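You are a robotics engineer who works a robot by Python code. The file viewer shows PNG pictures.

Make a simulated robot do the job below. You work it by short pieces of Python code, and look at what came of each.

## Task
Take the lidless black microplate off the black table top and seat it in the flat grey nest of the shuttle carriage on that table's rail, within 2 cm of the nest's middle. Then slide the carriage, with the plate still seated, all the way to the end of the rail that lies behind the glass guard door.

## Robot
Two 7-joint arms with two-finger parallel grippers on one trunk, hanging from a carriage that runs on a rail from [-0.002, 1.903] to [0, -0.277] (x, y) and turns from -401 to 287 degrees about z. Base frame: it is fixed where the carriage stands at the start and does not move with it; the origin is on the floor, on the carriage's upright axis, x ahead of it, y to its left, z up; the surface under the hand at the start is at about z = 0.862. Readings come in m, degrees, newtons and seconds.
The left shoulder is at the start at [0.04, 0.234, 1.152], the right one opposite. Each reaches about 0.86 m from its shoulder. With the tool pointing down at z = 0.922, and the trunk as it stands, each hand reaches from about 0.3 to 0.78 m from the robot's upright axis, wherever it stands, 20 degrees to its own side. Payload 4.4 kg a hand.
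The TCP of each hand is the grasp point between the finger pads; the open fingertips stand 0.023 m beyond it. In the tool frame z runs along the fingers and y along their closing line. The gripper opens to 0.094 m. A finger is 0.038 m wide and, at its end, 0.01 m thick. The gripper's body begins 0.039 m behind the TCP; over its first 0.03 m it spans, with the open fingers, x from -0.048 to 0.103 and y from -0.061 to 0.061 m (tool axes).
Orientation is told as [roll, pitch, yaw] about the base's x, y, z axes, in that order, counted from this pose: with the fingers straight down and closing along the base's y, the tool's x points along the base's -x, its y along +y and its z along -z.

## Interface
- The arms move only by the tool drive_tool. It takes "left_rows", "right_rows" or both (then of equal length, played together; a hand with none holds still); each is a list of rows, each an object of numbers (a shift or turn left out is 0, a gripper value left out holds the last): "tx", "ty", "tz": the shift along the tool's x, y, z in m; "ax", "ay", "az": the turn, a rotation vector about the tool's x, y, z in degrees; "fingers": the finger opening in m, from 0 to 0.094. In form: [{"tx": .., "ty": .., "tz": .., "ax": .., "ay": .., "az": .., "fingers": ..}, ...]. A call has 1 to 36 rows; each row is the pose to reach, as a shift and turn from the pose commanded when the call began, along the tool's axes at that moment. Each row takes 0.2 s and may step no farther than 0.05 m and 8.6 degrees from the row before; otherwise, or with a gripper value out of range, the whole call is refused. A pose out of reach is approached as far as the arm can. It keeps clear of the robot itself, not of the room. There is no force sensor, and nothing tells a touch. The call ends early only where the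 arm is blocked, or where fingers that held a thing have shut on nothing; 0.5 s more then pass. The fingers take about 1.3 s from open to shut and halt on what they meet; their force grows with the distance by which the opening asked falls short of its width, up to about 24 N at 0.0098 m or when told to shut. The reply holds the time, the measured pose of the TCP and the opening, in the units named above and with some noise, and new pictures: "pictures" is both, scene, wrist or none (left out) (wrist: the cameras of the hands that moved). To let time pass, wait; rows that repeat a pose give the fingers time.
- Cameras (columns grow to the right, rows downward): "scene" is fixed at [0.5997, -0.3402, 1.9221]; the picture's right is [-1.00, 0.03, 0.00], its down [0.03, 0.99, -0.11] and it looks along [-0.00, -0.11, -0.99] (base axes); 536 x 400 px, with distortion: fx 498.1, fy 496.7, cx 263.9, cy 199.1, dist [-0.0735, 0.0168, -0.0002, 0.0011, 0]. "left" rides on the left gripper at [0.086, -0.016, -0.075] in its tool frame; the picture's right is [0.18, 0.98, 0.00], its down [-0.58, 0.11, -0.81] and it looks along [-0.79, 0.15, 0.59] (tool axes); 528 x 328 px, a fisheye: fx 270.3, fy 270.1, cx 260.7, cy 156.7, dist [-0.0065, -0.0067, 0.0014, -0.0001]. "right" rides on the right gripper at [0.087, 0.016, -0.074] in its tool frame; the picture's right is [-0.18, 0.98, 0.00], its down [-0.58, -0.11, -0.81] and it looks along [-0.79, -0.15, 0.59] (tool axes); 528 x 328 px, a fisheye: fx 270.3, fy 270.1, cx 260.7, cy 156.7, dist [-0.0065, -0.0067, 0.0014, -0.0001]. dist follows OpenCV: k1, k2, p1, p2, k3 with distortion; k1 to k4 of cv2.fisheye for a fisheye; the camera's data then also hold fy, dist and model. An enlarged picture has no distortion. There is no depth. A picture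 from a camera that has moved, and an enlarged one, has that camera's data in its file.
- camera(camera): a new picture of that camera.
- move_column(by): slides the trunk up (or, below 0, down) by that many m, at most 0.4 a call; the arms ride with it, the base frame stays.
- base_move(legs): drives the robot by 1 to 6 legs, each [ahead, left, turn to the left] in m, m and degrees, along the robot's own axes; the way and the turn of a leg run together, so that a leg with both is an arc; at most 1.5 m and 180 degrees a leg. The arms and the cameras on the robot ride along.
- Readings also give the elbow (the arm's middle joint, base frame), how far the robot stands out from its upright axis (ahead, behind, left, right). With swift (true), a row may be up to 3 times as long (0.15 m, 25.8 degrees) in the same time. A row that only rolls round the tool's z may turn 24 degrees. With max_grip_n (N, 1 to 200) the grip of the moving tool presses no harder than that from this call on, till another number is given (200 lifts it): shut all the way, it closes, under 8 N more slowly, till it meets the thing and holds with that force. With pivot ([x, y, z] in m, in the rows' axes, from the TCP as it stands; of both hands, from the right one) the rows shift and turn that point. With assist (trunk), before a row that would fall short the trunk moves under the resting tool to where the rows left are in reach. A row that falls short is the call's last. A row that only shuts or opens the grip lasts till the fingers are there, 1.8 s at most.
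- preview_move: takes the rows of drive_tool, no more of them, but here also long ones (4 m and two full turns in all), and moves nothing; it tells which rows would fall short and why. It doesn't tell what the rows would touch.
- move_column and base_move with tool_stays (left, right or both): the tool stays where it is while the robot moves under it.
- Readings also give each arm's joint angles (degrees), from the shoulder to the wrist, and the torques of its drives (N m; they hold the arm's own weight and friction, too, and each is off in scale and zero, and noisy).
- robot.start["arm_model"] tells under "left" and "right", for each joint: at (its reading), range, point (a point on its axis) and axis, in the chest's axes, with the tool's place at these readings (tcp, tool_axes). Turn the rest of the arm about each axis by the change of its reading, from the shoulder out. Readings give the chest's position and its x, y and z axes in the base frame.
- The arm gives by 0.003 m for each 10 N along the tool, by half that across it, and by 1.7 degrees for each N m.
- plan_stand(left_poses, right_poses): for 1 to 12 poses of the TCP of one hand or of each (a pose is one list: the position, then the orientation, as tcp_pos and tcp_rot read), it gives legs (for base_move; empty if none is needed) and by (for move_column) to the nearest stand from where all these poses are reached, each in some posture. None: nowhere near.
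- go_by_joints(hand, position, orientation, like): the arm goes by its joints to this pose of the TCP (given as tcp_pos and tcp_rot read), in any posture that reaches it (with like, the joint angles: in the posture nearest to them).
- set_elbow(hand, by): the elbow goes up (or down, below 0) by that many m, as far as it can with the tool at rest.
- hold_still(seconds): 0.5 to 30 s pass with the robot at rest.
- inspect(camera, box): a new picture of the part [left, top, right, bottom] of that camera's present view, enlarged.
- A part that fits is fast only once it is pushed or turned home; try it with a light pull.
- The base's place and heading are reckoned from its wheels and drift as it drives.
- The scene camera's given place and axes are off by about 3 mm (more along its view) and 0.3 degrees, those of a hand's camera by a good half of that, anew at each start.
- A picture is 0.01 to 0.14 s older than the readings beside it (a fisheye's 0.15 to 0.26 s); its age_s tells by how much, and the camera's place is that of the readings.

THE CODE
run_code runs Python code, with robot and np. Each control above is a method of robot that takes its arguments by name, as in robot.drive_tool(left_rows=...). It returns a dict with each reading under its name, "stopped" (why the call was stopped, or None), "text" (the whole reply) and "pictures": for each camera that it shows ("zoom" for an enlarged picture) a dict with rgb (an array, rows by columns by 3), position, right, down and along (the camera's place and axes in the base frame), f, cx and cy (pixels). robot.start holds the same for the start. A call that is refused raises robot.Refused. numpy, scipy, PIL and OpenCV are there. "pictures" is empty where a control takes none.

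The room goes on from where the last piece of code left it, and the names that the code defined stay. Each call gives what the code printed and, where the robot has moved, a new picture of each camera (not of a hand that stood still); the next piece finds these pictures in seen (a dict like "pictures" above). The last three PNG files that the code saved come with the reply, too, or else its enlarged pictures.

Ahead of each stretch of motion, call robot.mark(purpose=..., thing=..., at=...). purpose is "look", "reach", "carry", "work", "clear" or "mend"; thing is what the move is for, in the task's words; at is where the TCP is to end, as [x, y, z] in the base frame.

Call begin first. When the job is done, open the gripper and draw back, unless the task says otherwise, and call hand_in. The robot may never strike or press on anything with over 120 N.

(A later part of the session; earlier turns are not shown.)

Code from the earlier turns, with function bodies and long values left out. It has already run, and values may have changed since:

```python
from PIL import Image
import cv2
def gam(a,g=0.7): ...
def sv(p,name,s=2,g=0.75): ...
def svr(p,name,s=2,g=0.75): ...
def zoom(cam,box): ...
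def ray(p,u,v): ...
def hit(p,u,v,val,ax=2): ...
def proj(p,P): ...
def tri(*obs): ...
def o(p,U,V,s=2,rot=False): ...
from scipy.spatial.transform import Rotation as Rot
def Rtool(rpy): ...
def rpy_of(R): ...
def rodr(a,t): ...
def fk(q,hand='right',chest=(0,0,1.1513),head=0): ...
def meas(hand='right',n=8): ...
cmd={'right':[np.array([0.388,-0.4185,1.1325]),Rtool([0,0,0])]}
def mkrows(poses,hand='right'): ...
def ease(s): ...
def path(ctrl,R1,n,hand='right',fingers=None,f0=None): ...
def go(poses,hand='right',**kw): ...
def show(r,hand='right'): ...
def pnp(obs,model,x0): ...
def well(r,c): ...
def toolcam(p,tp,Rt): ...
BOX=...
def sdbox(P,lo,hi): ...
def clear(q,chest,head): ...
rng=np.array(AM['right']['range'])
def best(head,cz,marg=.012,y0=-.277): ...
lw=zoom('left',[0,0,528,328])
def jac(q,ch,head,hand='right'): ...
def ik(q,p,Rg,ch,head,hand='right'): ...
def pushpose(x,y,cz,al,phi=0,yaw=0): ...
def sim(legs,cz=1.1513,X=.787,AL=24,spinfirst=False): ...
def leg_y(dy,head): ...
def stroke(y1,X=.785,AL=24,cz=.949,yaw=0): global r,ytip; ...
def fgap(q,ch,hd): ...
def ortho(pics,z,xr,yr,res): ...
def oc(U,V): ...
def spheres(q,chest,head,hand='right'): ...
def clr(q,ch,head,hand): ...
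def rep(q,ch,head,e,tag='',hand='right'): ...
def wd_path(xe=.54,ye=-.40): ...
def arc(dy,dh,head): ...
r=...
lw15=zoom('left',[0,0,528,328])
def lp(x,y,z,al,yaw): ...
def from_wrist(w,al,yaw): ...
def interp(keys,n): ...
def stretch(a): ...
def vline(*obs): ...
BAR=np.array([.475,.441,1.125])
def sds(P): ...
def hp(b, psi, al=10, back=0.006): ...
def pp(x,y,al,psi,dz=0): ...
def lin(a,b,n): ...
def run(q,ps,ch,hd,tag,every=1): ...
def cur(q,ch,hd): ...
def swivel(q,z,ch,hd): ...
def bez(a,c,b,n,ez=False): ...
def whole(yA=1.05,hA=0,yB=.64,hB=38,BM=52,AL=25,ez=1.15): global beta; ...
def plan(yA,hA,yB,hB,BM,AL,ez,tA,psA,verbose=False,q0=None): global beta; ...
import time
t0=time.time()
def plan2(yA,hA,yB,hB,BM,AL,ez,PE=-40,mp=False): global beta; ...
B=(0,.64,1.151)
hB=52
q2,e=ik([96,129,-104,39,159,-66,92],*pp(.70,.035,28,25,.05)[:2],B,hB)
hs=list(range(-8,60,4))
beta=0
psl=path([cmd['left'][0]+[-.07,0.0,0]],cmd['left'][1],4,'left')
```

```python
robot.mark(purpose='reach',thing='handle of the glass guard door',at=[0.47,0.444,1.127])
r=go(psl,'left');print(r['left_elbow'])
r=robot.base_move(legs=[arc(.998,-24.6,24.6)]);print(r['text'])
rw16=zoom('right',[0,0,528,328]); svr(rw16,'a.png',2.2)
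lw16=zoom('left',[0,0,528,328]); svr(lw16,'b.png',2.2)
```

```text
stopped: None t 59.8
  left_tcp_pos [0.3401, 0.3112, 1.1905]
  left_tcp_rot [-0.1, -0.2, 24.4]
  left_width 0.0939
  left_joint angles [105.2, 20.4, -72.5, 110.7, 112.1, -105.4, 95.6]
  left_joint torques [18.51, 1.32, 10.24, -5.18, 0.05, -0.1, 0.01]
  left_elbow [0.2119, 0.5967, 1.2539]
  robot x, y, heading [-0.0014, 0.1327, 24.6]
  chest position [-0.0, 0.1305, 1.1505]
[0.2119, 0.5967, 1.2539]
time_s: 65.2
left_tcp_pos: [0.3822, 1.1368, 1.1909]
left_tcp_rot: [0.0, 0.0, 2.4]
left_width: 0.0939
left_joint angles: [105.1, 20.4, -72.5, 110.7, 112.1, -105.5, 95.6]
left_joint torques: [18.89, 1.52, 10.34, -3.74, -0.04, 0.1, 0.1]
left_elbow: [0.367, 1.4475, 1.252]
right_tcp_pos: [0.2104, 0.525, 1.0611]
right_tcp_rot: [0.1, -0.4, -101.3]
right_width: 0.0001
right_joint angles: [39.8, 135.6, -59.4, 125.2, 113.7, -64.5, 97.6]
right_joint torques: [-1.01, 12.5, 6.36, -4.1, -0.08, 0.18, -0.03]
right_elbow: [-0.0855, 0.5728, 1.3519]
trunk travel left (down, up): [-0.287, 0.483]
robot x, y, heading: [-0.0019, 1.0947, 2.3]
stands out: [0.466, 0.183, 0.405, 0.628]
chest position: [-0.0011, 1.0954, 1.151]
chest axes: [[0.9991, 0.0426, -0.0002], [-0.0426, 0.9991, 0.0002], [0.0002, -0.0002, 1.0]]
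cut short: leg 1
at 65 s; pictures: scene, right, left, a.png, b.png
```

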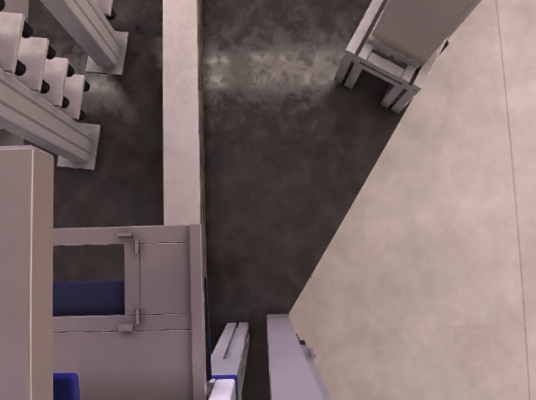

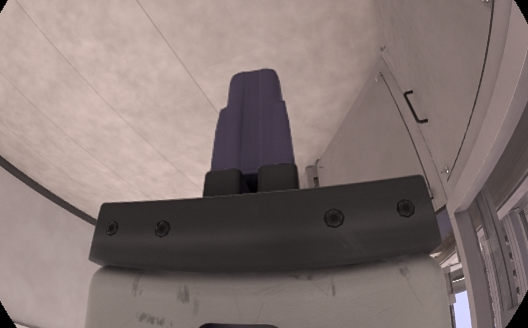

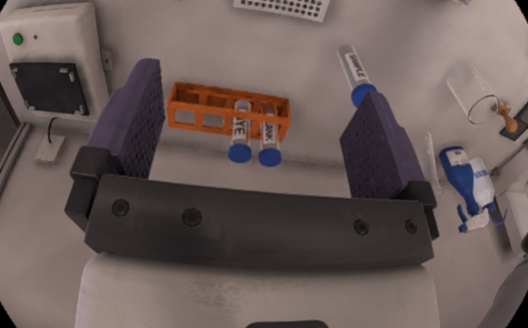

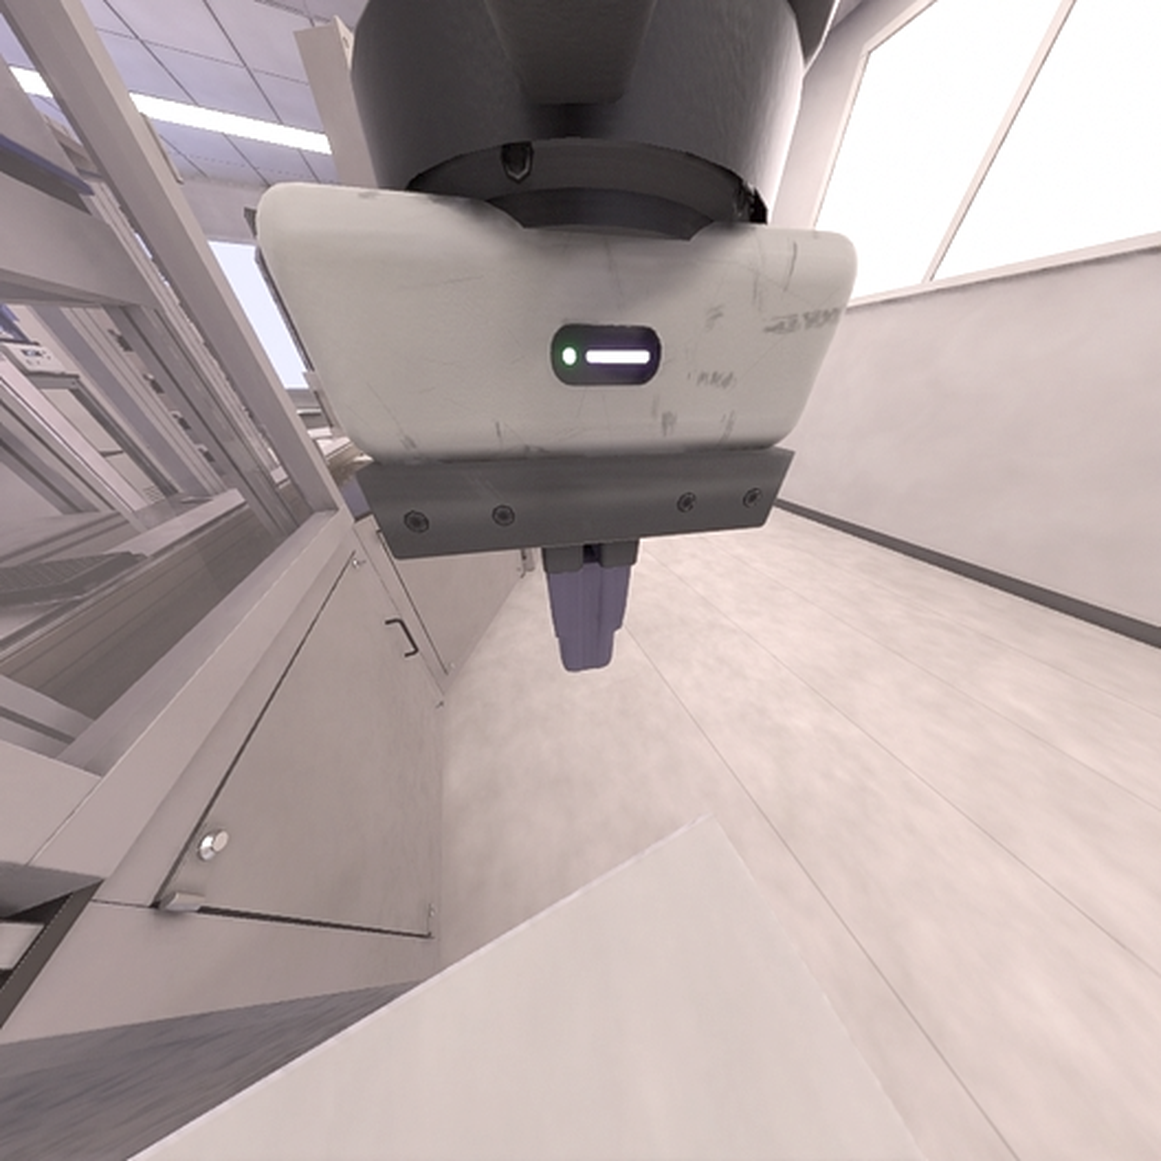

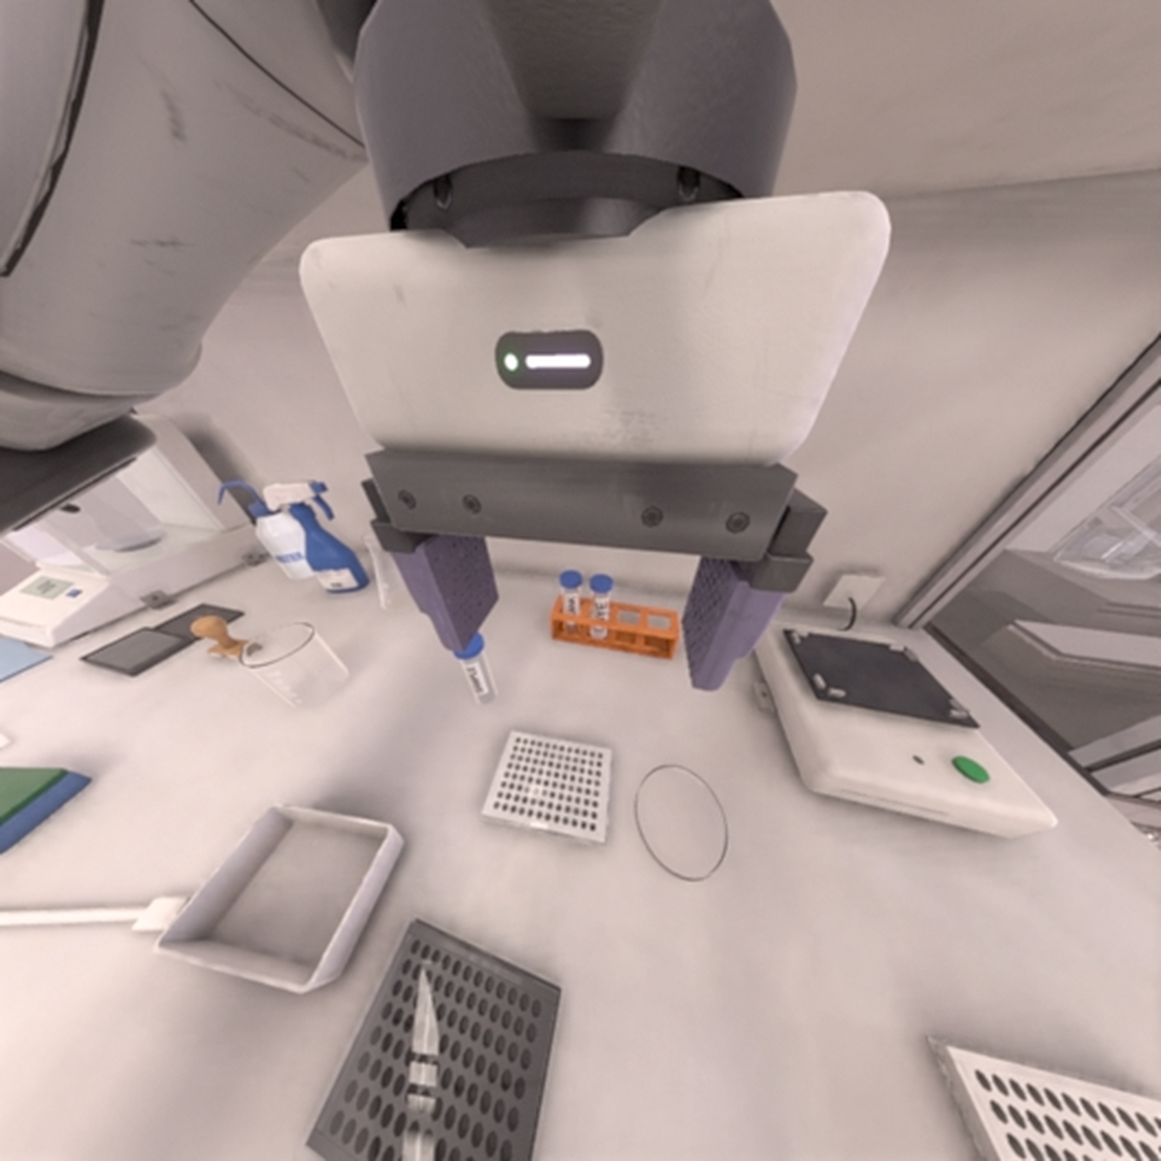

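```python
print(r['stopped'])
w=hit(*o(lw16,530,578,2.2,True),.9);print('wall',w,'shelf',hit(*o(lw16,900,200,2.2,True),w[0],0),hit(*o(lw16,1150,177,2.2,True),w[0],0))
print('drift: table corner',hit(*o(rw16,104,878,2.2,True),.862),'bench corner',hit(*o(rw16,712,815,2.2,True),.898),'door inner corner',hit(*o(rw16,101,777,2.2,True),.9236))
BOX['reader']=([.43,.72,.8],[.70,1.0,.99]);BOX['bench']=([.135,.59,.8],[.8,2,.93])
plan2(1.095,2.4,.68,55,50,25,1.15,PE=-42)
a=gam(lw15['rgb'],.75)[::-1,::-1][60:200,90:200];Image.fromarray(stretch(a)).resize((660,840),Image.LANCZOS).save('a.png')
```

```text
None
wall [0.7656 1.3414 0.9   ] shelf [0.7656 0.9187 1.4026] [0.7656 0.7462 1.4014]
drift: table corner [0.5349 0.4577 0.862 ] bench corner [0.1399 0.5895 0.898 ] door inner corner [0.5146 0.4242 0.9236]
elbow [  92  122  -78  125   97 -102  108] e0.000 elb [-0.107  0.521  1.151] wr [0.212 0.527 1.224] [('bench', 0.121), ('handle', 0.208), ('reader', 0.241)]
pre [ 92 113 -74 128  69 -91  83] e0.000 elb [-0.055  0.502  1.155] wr [0.251 0.572 1.246] [('handle', 0.144), ('bench', 0.176), ('door', 0.183)]
pre [ 92 110 -78 122  48 -59  55] e0.000 elb [-0.032  0.496  1.154] wr [0.281 0.553 1.229] [('handle', 0.04), ('door', 0.084), ('corner', 0.118)]
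grip [ 90 102 -83 110  43 -51  56] e0.000 elb [0.02  0.488 1.155] wr [0.343 0.517 1.196] [('handle', -0.018), ('door', 0.022), ('corner', 0.064)]
b10 [ 90 118 -82 120  47 -48  53] e0.000 elb [-0.082  0.511  1.154] wr [0.242 0.506 1.196] [('handle', -0.018), ('door', 0.023), ('bench', 0.156)]
b20 [ 89 133 -82 121  56 -40  43] e0.000 elb [-0.168  0.557  1.161] wr [0.146 0.476 1.196] [('handle', -0.018), ('door', 0.024), ('bench', 0.174)]
b30 [ 83 143 -83 114  75 -28  23] e0.000 elb [-0.219  0.603  1.187] wr [0.058 0.43  1.196] [('handle', -0.018), ('door', 0.026), ('bench', 0.211)]
b40 [ 88 146 -83 100 100 -31  -8] e0.000 elb [-0.232  0.614  1.163] wr [-0.019  0.368  1.196] [('handle', -0.018), ('door', 0.016), ('bench', 0.234)]
b50 [ 96 140 -80  77 110 -42 -30] e0.000 elb [-0.207  0.589  1.129] wr [-0.084  0.293  1.196] [('handle', -0.018), ('door', 0.006), ('bench', 0.221)]
rel [ 99 147 -78  84 108 -46 -29] e0.015 elb [-0.235  0.621  1.111] wr [-0.118  0.328  1.197] [('handle', 0.02), ('door', 0.026), ('bench', 0.222)]
in [ 96 146 -81  79 113 -47  -6] e0.000 elb [0.24  0.204 1.125] wr [0.543 0.099 1.186] [('door', 0.011), ('side', 0.03), ('handle', 0.119)]
in [ 94 144 -83  71 120 -51  14] e0.000 elb [0.253 0.205 1.134] wr [0.55  0.072 1.173] [('door', 0.021), ('side', 0.043), ('farpost', 0.129)]
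in [ 93 141 -86  61 128 -56  33] e0.000 elb [0.275 0.208 1.137] wr [0.556 0.041 1.156] [('door', 0.037), ('side', 0.053), ('farpost', 0.139)]
in [ 94 136 -89  48 136 -64  50] e0.000 elb [0.305 0.214 1.133] wr [0.56  0.009 1.134] [('door', 0.061), ('side', 0.066), ('doorpost', 0.122)]
in [ 97 128 -93  27 143 -75  67] e0.000 elb [0.356 0.231 1.123] wr [ 0.561 -0.023  1.106] [('door', 0.05), ('side', 0.072), ('doorpost', 0.09)]
in [101 121 -95   9 145 -84  78] e0.018 elb [0.4   0.253 1.118] wr [ 0.555 -0.033  1.088] [('door', 0.038), ('doorpost', 0.08), ('side', 0.081)]
in [102 121 -95   9 146 -84  84] e0.050 elb [0.398 0.252 1.114] wr [ 0.551 -0.035  1.081] [('door', 0.034), ('doorpost', 0.078), ('side', 0.086)]
push [106 120 -98   9 146 -82  85] e0.043 elb [0.405 0.258 1.102] wr [ 0.564 -0.024  1.058] [('door', 0.051), ('doorpost', 0.089), ('post1', 0.092)]
push [ 109  119 -100    9  145  -83   84] e0.042 elb [0.411 0.262 1.096] wr [ 0.576 -0.016  1.048] [('door', 0.065), ('post1', 0.095), ('doorpost', 0.097)]
push [ 110  118 -101    9  146  -86   83] e0.045 elb [0.417 0.267 1.094] wr [ 0.587 -0.008  1.044] [('door', 0.078), ('post1', 0.098), ('doorpost', 0.105)]
push [ 111  117 -103    9  146  -89   81] e0.041 elb [0.424 0.271 1.093] wr [0.6   0.001 1.042] [('door', 0.093), ('post1', 0.103), ('doorpost', 0.114)]
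push [ 112  116 -105    9  146  -92   79] e0.033 elb [0.431 0.276 1.092] wr [0.613 0.01  1.041] [('door', 0.108), ('post1', 0.109), ('block', 0.12)]
push [ 113  115 -107    9  147  -95   78] e0.026 elb [0.438 0.282 1.092] wr [0.627 0.02  1.04 ] [('block', 0.116), ('post1', 0.118), ('side', 0.125)]
push [ 114  113 -110    9  148  -98   76] e0.019 elb [0.446 0.288 1.091] wr [0.641 0.031 1.039] [('block', 0.112), ('farpost', 0.117), ('side', 0.126)]
push [ 116  112 -114    9  149 -100   74] e0.014 elb [0.454 0.295 1.09 ] wr [0.656 0.044 1.038] [('block', 0.103), ('farpost', 0.103), ('side', 0.126)]
push [ 118  110 -118    9  150 -103   72] e0.011 elb [0.462 0.302 1.089] wr [0.672 0.057 1.036] [('farpost', 0.089), ('block', 0.093), ('side', 0.128)]
push [ 120  109 -123    9  153 -105   71] e0.008 elb [0.47  0.31  1.088] wr [0.687 0.071 1.034] [('farpost', 0.075), ('block', 0.083), ('corner', 0.121)]
push [ 123  107 -130    9  156 -108   69] e0.005 elb [0.479 0.319 1.087] wr [0.703 0.087 1.032] [('farpost', 0.059), ('block', 0.073), ('corner', 0.109)]
push [ 127  105 -138    9  159 -110   67] e0.002 elb [0.488 0.328 1.085] wr [0.718 0.104 1.029] [('farpost', 0.043), ('block', 0.064), ('corner', 0.097)]
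push [ 133  103 -147   12  159 -112   64] e0.000 elb [0.499 0.341 1.085] wr [0.75  0.14  1.027] [('farpost', 0.017), ('block', 0.046), ('corner', 0.081)]
push [ 109  109 -125   36  162  -99   69] e0.000 elb [0.464 0.301 1.103] wr [0.758 0.181 1.025] [('farpost', 0.028), ('block', 0.04), ('stuff', 0.094)]
push [ 107  110 -122   43  162  -94   71] e0.000 elb [0.457 0.295 1.105] wr [0.76  0.201 1.024] [('farpost', 0.022), ('block', 0.038), ('stuff', 0.092)]
at 65 s; pictures: a.png
```

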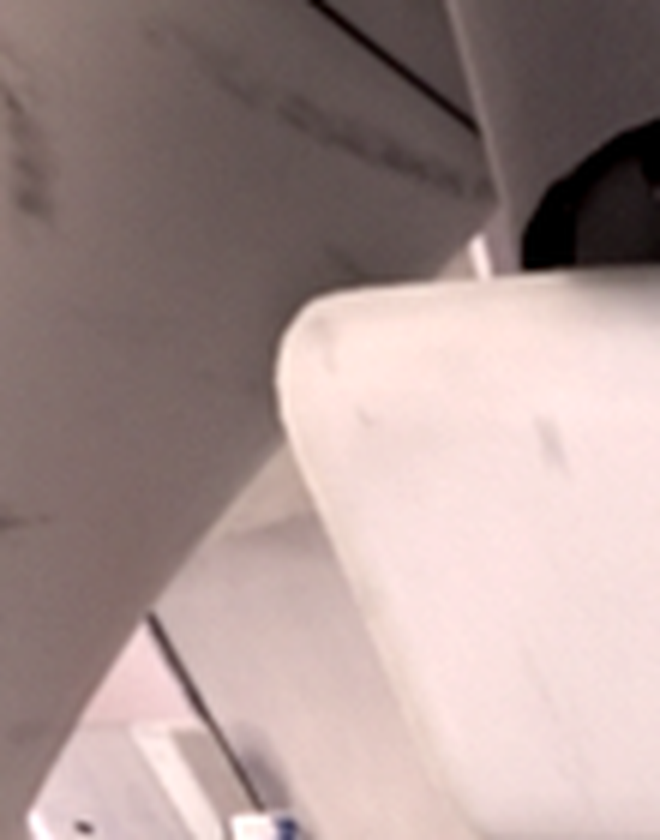

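```python
r=robot.set_elbow(hand='right',by=-0.2);show(r)
cmd['right']=[np.array(r['right_tcp_pos']),Rtool(r['right_tcp_rot'])]
A=np.array(r['chest position']);hA=2.44;beta=0
pre=hp(0,-30,25,.07)
ps=[(p,R,0.036) for p,R,_ in bez((*cmd['right'],None),[[.25,.55,1.13]],pre,13)]
print('step deg',np.degrees(Rot.from_matrix(ps[0][1].T@ps[1][1]).magnitude()))
q=run(np.array(r['right_joint angles']),ps,A,hA,'pre',4)
pv=robot.preview_move(right_rows=mkrows(ps))['text'];print(pv)
if 'every row' in pv and r['right_elbow'][2]<1.2:
    r=go(ps)
    h1=zoom('right',[130,0,400,190]); svr(h1,'a.png',2)
    rw17=zoom('right',[0,0,528,328]); svr(rw17,'b.png',2.2)
```

```text
stopped: None t 67.4
  right_tcp_pos [0.2106, 0.5249, 1.0615]
  right_tcp_rot [0.2, -0.4, -101.3]
  right_width 0.0001
  right_joint angles [92.3, 121.7, -77.5, 125.2, 97.0, -102.3, 107.8]
  right_joint torques [-1.83, -0.51, 7.36, -1.65, -0.17, 0.08, 0.0]
  right_elbow [-0.1082, 0.5224, 1.1498]
  robot x, y, heading [-0.0019, 1.0949, 2.3]
  chest position [-0.001, 1.0952, 1.1507]
step deg 7.165415953186607
pre [  93  119  -72  132   82 -100   95] e0.000 elb [-0.09   0.514  1.151] wr [0.214 0.58  1.25 ] [('bench', 0.153), ('handle', 0.197), ('door', 0.235)]
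pre [ 94 115 -72 133  65 -88  78] e0.000 elb [-0.066  0.505  1.152] wr [0.233 0.594 1.25 ] [('handle', 0.149), ('bench', 0.181), ('door', 0.191)]
pre [ 93 110 -77 124  50 -65  60] e0.000 elb [-0.034  0.496  1.153] wr [0.277 0.562 1.23 ] [('handle', 0.054), ('door', 0.098), ('corner', 0.132)]
pre [ 92 108 -79 120  46 -57  55] e0.000 elb [-0.022  0.494  1.154] wr [0.293 0.546 1.223] [('handle', 0.027), ('door', 0.072), ('corner', 0.106)]
every row is in reach
stopped: None t 70.5
  right_tcp_pos [0.4201, 0.4743, 1.1571]
  right_tcp_rot [-0.1, -65.1, -29.9]
  right_width 0.036
  right_joint angles [87.0, 108.3, -74.6, 120.1, 46.6, -56.3, 56.8]
  right_joint torques [3.7, 1.49, 8.38, -1.89, -0.82, 0.7, -0.02]
  right_elbow [-0.0246, 0.495, 1.1627]
  robot x, y, heading [-0.0019, 1.095, 2.3]
  chest position [0.0008, 1.0957, 1.1487]
at 71 s; pictures: scene, right, a.png, b.png
```

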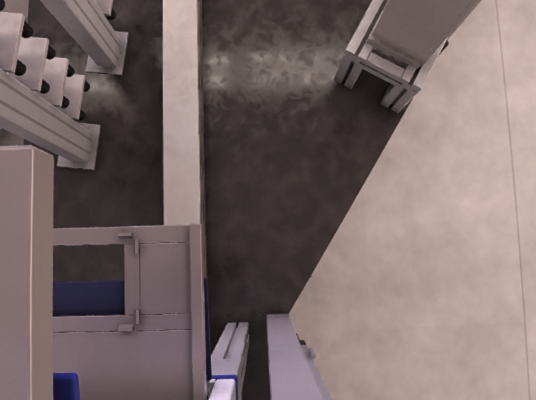

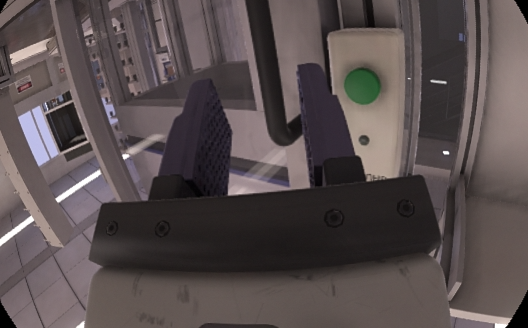

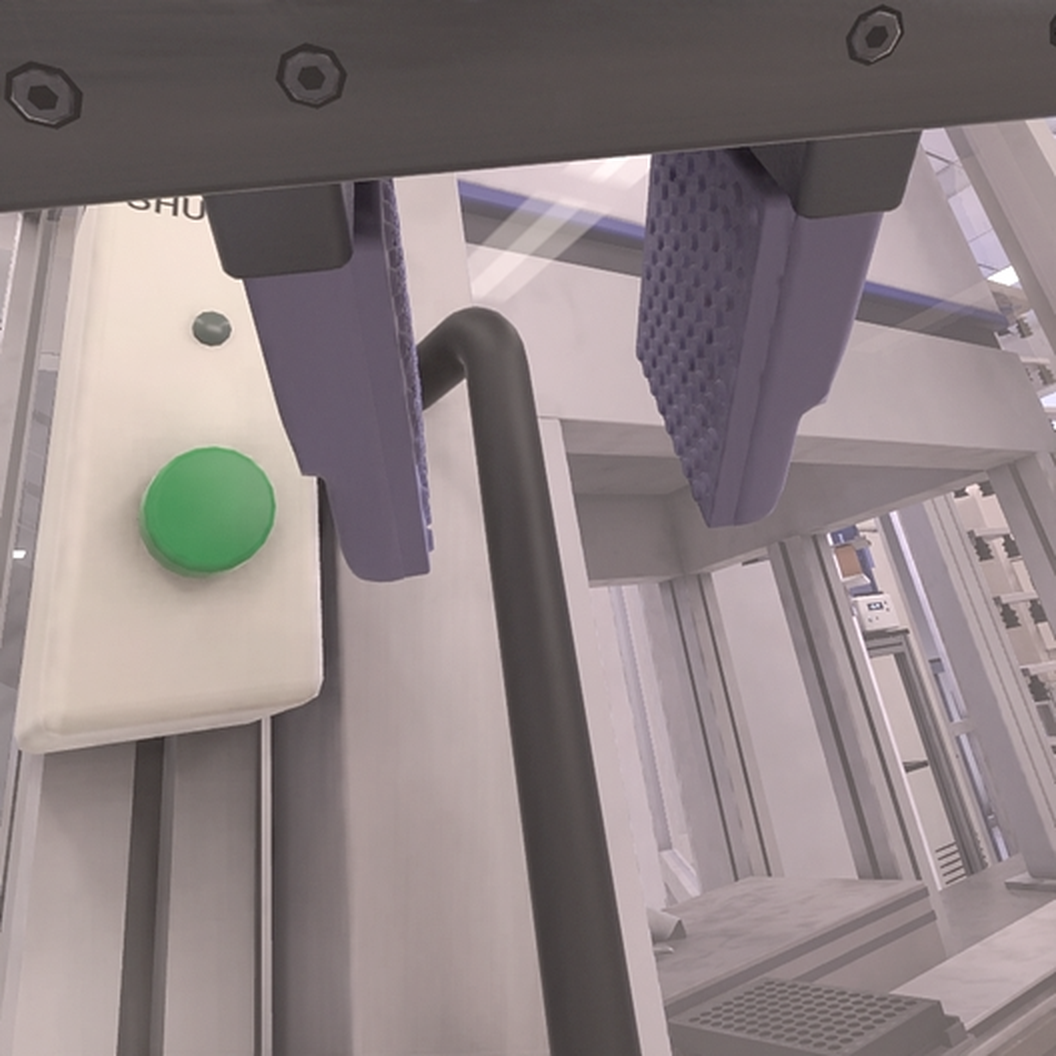

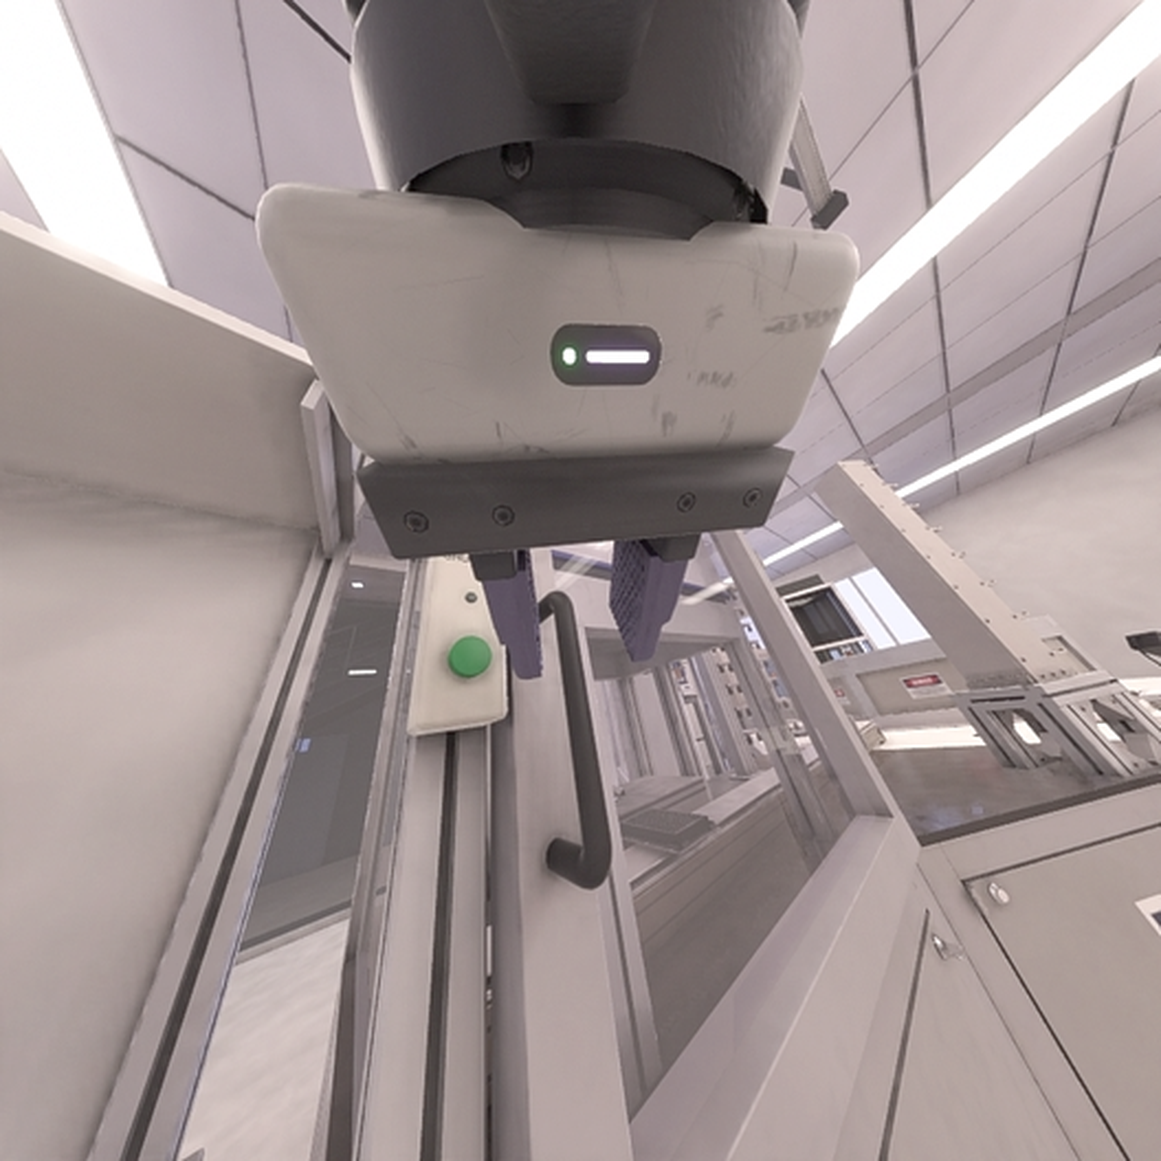

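```python
for x in (.472,.475): print('bar',hit(*o(h1,500,400,2,True),x,0),hit(*o(h1,592,1050,2,True),x,0))
o1,d1=ray(*o(h1,547,1050,2,True));o2,d2=ray(*o(h1,636,1040,2,True));a1_,a2_=np.arctan2(d1[1],d1[0]),np.arctan2(d2[1],d2[0]);print('diam',abs(a1_-a2_)*np.linalg.norm(BAR[:2]-o1[:2]))
print('foot',hit(*o(rw17,558,856,2.2,True),.517,0),'button',hit(*o(h1,210,508,2,True),.493,1),'box',hit(*o(h1,170,725,2,True),.493,1))
print('door edge',hit(*o(h1,350,900,2,True),.517,0),'door hinge corner',hit(*o(rw17,893,818,2.2,True),.9236))
print('shelf front',hit(*o(rw17,0,228,2.2,True),1.402),hit(*o(rw17,305,365,2.2,True),1.402))
```

```text
bar [0.472  0.4463 1.1671] [0.472  0.4472 1.0651]
bar [0.475  0.4442 1.1685] [0.475  0.4451 1.0641]
diam 0.013623607021068454
foot [0.517  0.4422 1.048 ] button [0.5095 0.493  1.156 ] box [0.5342 0.493  1.1201]
door edge [0.517  0.4646 1.0859] door hinge corner [ 0.5087 -0.0812  0.9236]
shelf front [0.5281 0.7456 1.402 ] [0.5312 0.6229 1.402 ]
at 71 s; pictures: none, as the robot has not moved
```

```python
BAR=np.array([.475,.444,1.115]);Hh=np.array([.52,-.159,0]);BOX['button']=([.505,.468,1.115],[.55,.52,1.26])
g=hp(0,-30,25)
ps=bez((*cmd['right'],None),[g[0]-.03*g[1][:,2]],g,5,True)+[(g[0],g[1],None),(g[0],g[1],0.0)]
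r=go(ps)
rw18=zoom('right',[0,0,528,328]); svr(rw18,'a.png',2.2)
if 0.008<r['right_width']<0.018:
    robot.mark(purpose='work',thing='glass guard door, try it with a light pull',at=[float(v) for v in hp(.6,-30,25)[0]])
    r=go([hp(.3,-30,25),hp(.6,-30,25)]);print(np.array(r['right_tcp_pos'])-cmd['right'][0])
    rw19=zoom('right',[0,0,528,328]); svr(rw19,'b.png',2.2)
```

```text
stopped: None t 72.8
  right_tcp_pos [0.4712, 0.4472, 1.1179]
  right_tcp_rot [-0.5, -65.0, -29.6]
  right_width 0.0141
  right_joint angles [84.0, 101.7, -79.0, 110.3, 41.1, -49.8, 59.6]
  right_joint torques [5.66, 1.83, 9.3, -1.09, -0.57, 0.71, 0.08]
  right_elbow [0.0209, 0.4891, 1.1586]
  robot x, y, heading [-0.0019, 1.0949, 2.3]
  chest position [0.001, 1.0954, 1.1488]
stopped: None t 73.7
  right_tcp_pos [0.467, 0.4471, 1.1187]
  right_tcp_rot [-0.7, -65.2, -29.3]
  right_width 0.0141
  right_joint angles [83.9, 102.5, -79.0, 110.9, 41.3, -49.3, 59.4]
  right_joint torques [5.4, 4.34, 9.14, -1.01, -0.54, 0.33, 0.16]
  right_elbow [0.0137, 0.4893, 1.1605]
  robot x, y, heading [-0.0019, 1.0949, 2.3]
  chest position [0.0002, 1.0945, 1.1496]
[0.003  0.0009 0.0012]
at 74 s; pictures: scene, right, a.png, b.png
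```

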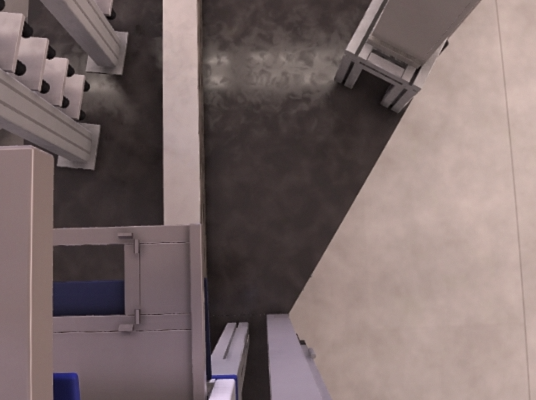

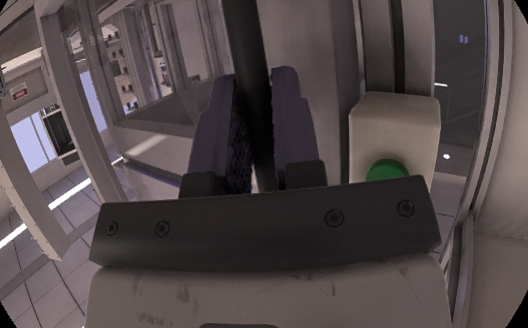

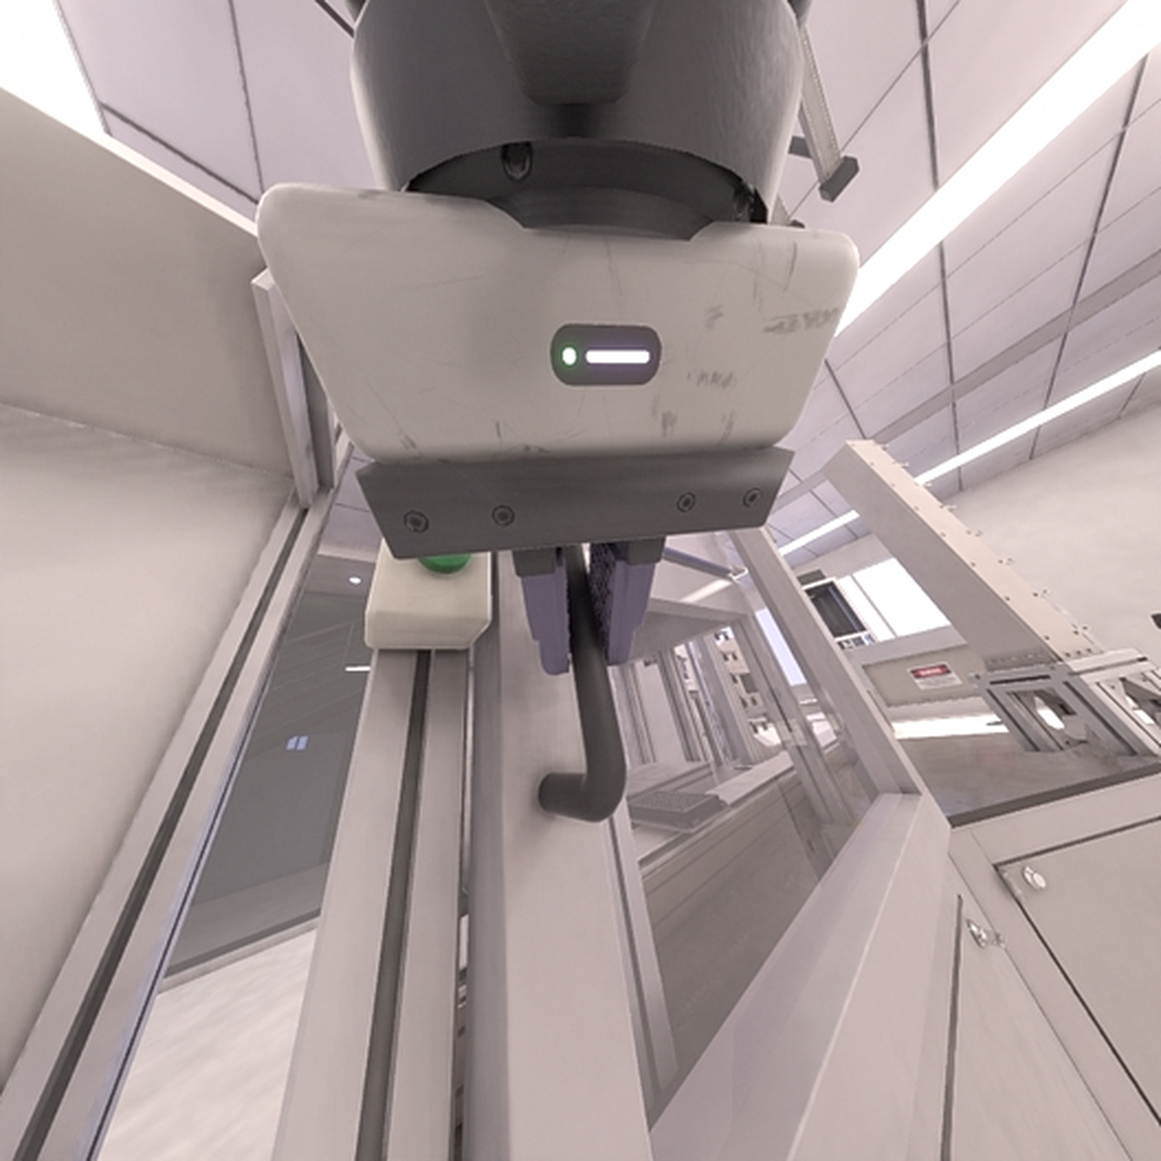

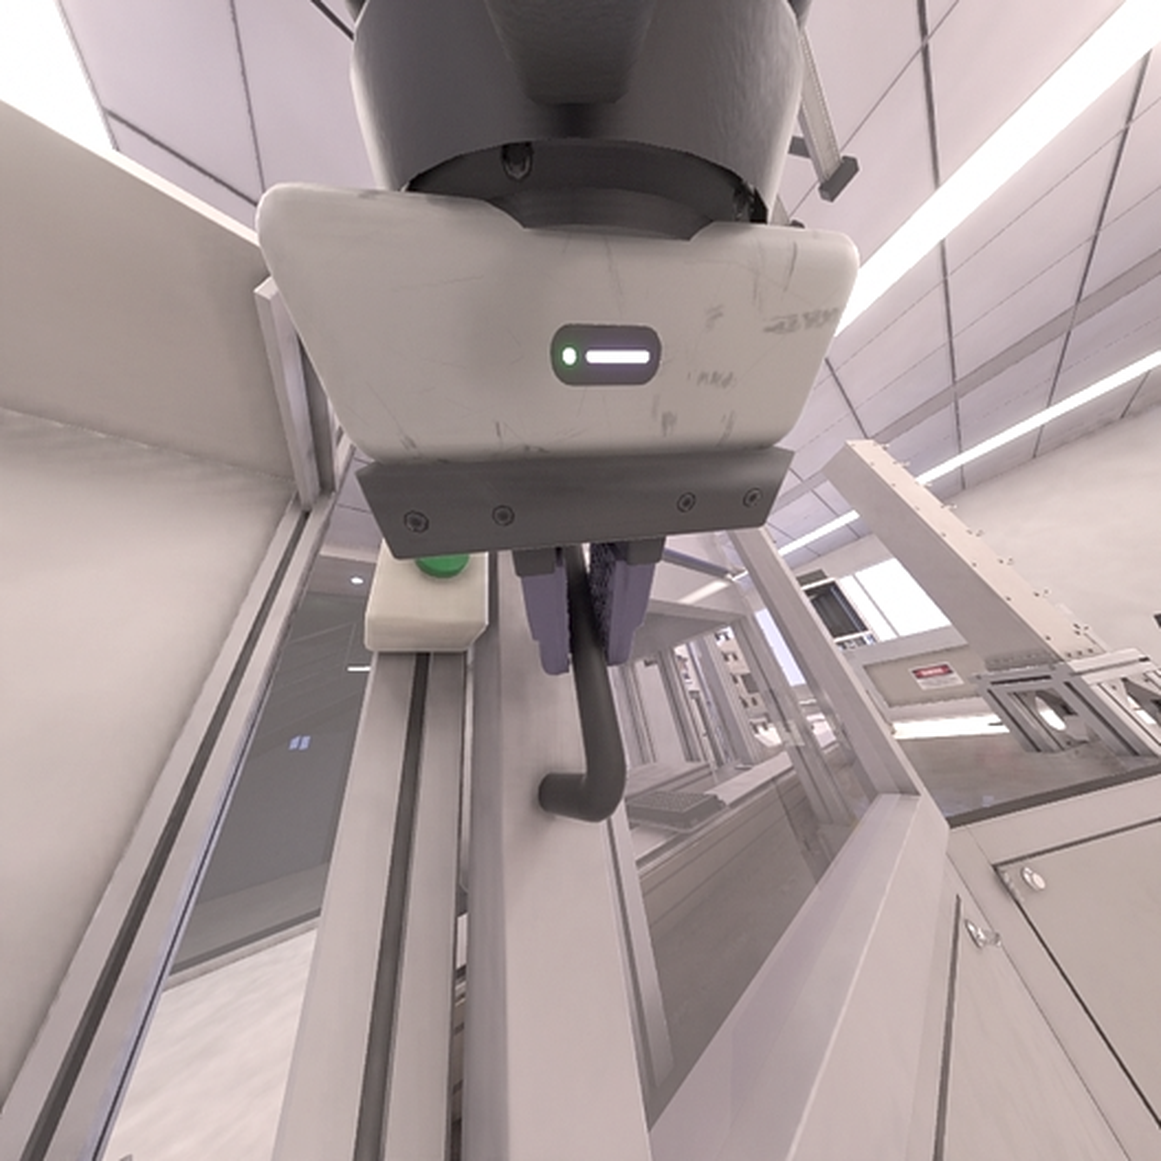

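```python
BM=54;PE=-38
robot.mark(purpose='work',thing='glass guard door, swing it open to reach the shuttle carriage',at=[float(v) for v in hp(BM,PE,25)[0]])
r=go([hp(1.1,-30,25),hp(1.7,-30,25)]);err=np.array(r['right_tcp_pos'])-cmd['right'][0];print(err)
if np.abs(err).max()<.004 and r['right_joint torques'][1]<6.5:
    bs=[1.7+(25-1.7)*ease(i/10) for i in range(1,11)]
    r=go([hp(b,-30+(PE+30)*b/BM,25) for b in bs]);print(np.array(r['right_tcp_pos'])-cmd['right'][0])
rw20=zoom('right',[0,0,528,328]); svr(rw20,'a.png',2.2)
```

```text
stopped: None t 74.5
  right_tcp_pos [0.4547, 0.4454, 1.1182]
  right_tcp_rot [-0.7, -65.2, -29.3]
  right_width 0.0141
  right_joint angles [83.7, 104.4, -79.0, 112.3, 41.6, -48.8, 59.4]
  right_joint torques [4.67, 4.36, 9.17, -0.99, -0.65, 0.31, 0.16]
  right_elbow [0.0026, 0.4911, 1.1628]
  robot x, y, heading [-0.0019, 1.095, 2.3]
  chest position [0.0001, 1.0946, 1.1496]
[0.0023 0.0003 0.0007]
stopped: None t 76.9
  right_tcp_pos [0.2191, 0.374, 1.1189]
  right_tcp_rot [-1.1, -65.3, -32.3]
  right_width 0.0141
  right_joint angles [78.5, 140.1, -83.3, 118.8, 63.3, -24.3, 37.4]
  right_joint torques [-7.0, 4.1, 7.72, -3.5, -0.25, 0.39, 0.24]
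  right_elbow [-0.2019, 0.5913, 1.2116]
  robot x, y, heading [-0.0019, 1.095, 2.3]
  chest position [-0.0014, 1.0949, 1.1524]
[-0.0008  0.0025  0.0014]
at 77 s; pictures: scene, right, a.png
```

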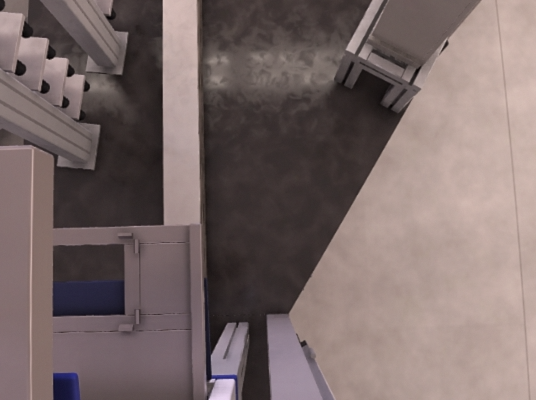

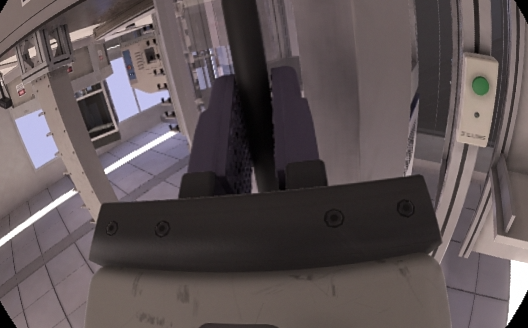

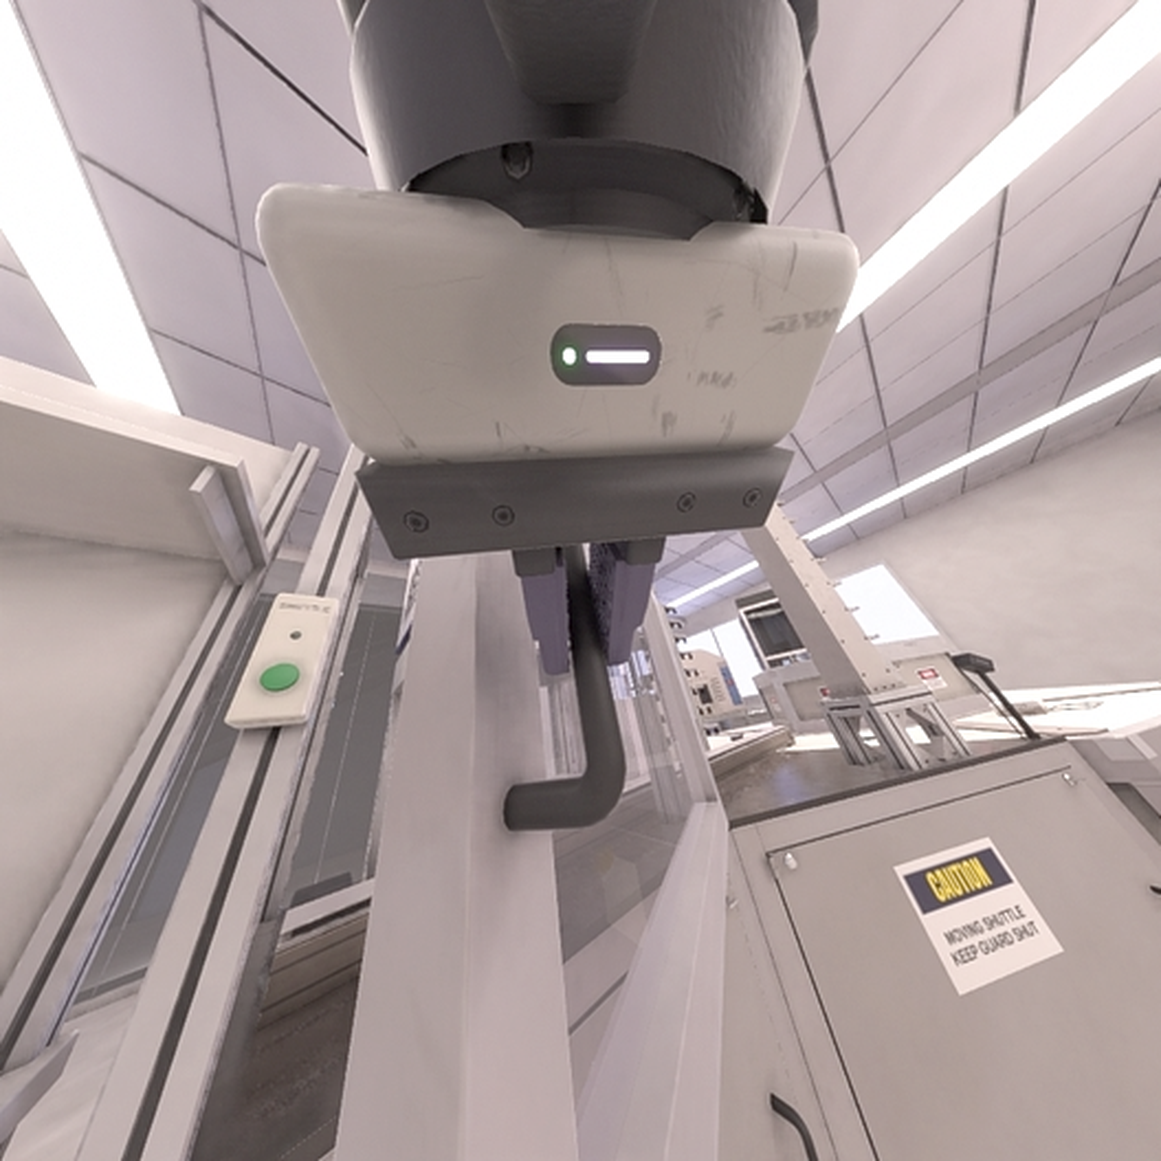

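```python
b1=zoom('left',[400,0,528,130]); svr(b1,'a.png',2.2)
lw21=zoom('left',[0,0,528,328])
def ortho1(p,z,xr,yr,res):
    X,Y=np.meshgrid(np.arange(xr[0],xr[1],res),np.arange(yr[1],yr[0],-res))
    P=np.stack([X,Y,np.full_like(X,z)],-1)-p['position'];d=P@p['along']
    u=p['cx']+p['f']*(P@p['right'])/d;v=p['cy']+p['f']*(P@p['down'])/d;u[d<=0]=-9
    a=cv2.remap(gam(p['rgb'],.85),u.astype('f4'),v.astype('f4'),cv2.INTER_CUBIC)
    a[(np.abs((X+.05)%.1-.05)<res)&(np.abs((Y+.05)%.1-.05)<res)]=(255,0,0);return a
Image.fromarray(np.hstack([ortho1(p,.903,(.1,.8),(.6,2.6),.0015) for p in (lw21,b1,lw15)])).save('b.png')
a=gam(rw20['rgb'],.8)[::-1,::-1][370:462,395:495];Image.fromarray(a).resize((900,828),Image.LANCZOS).save('c.png')
```

```text
at 77 s; pictures: a.png, b.png, c.png
```

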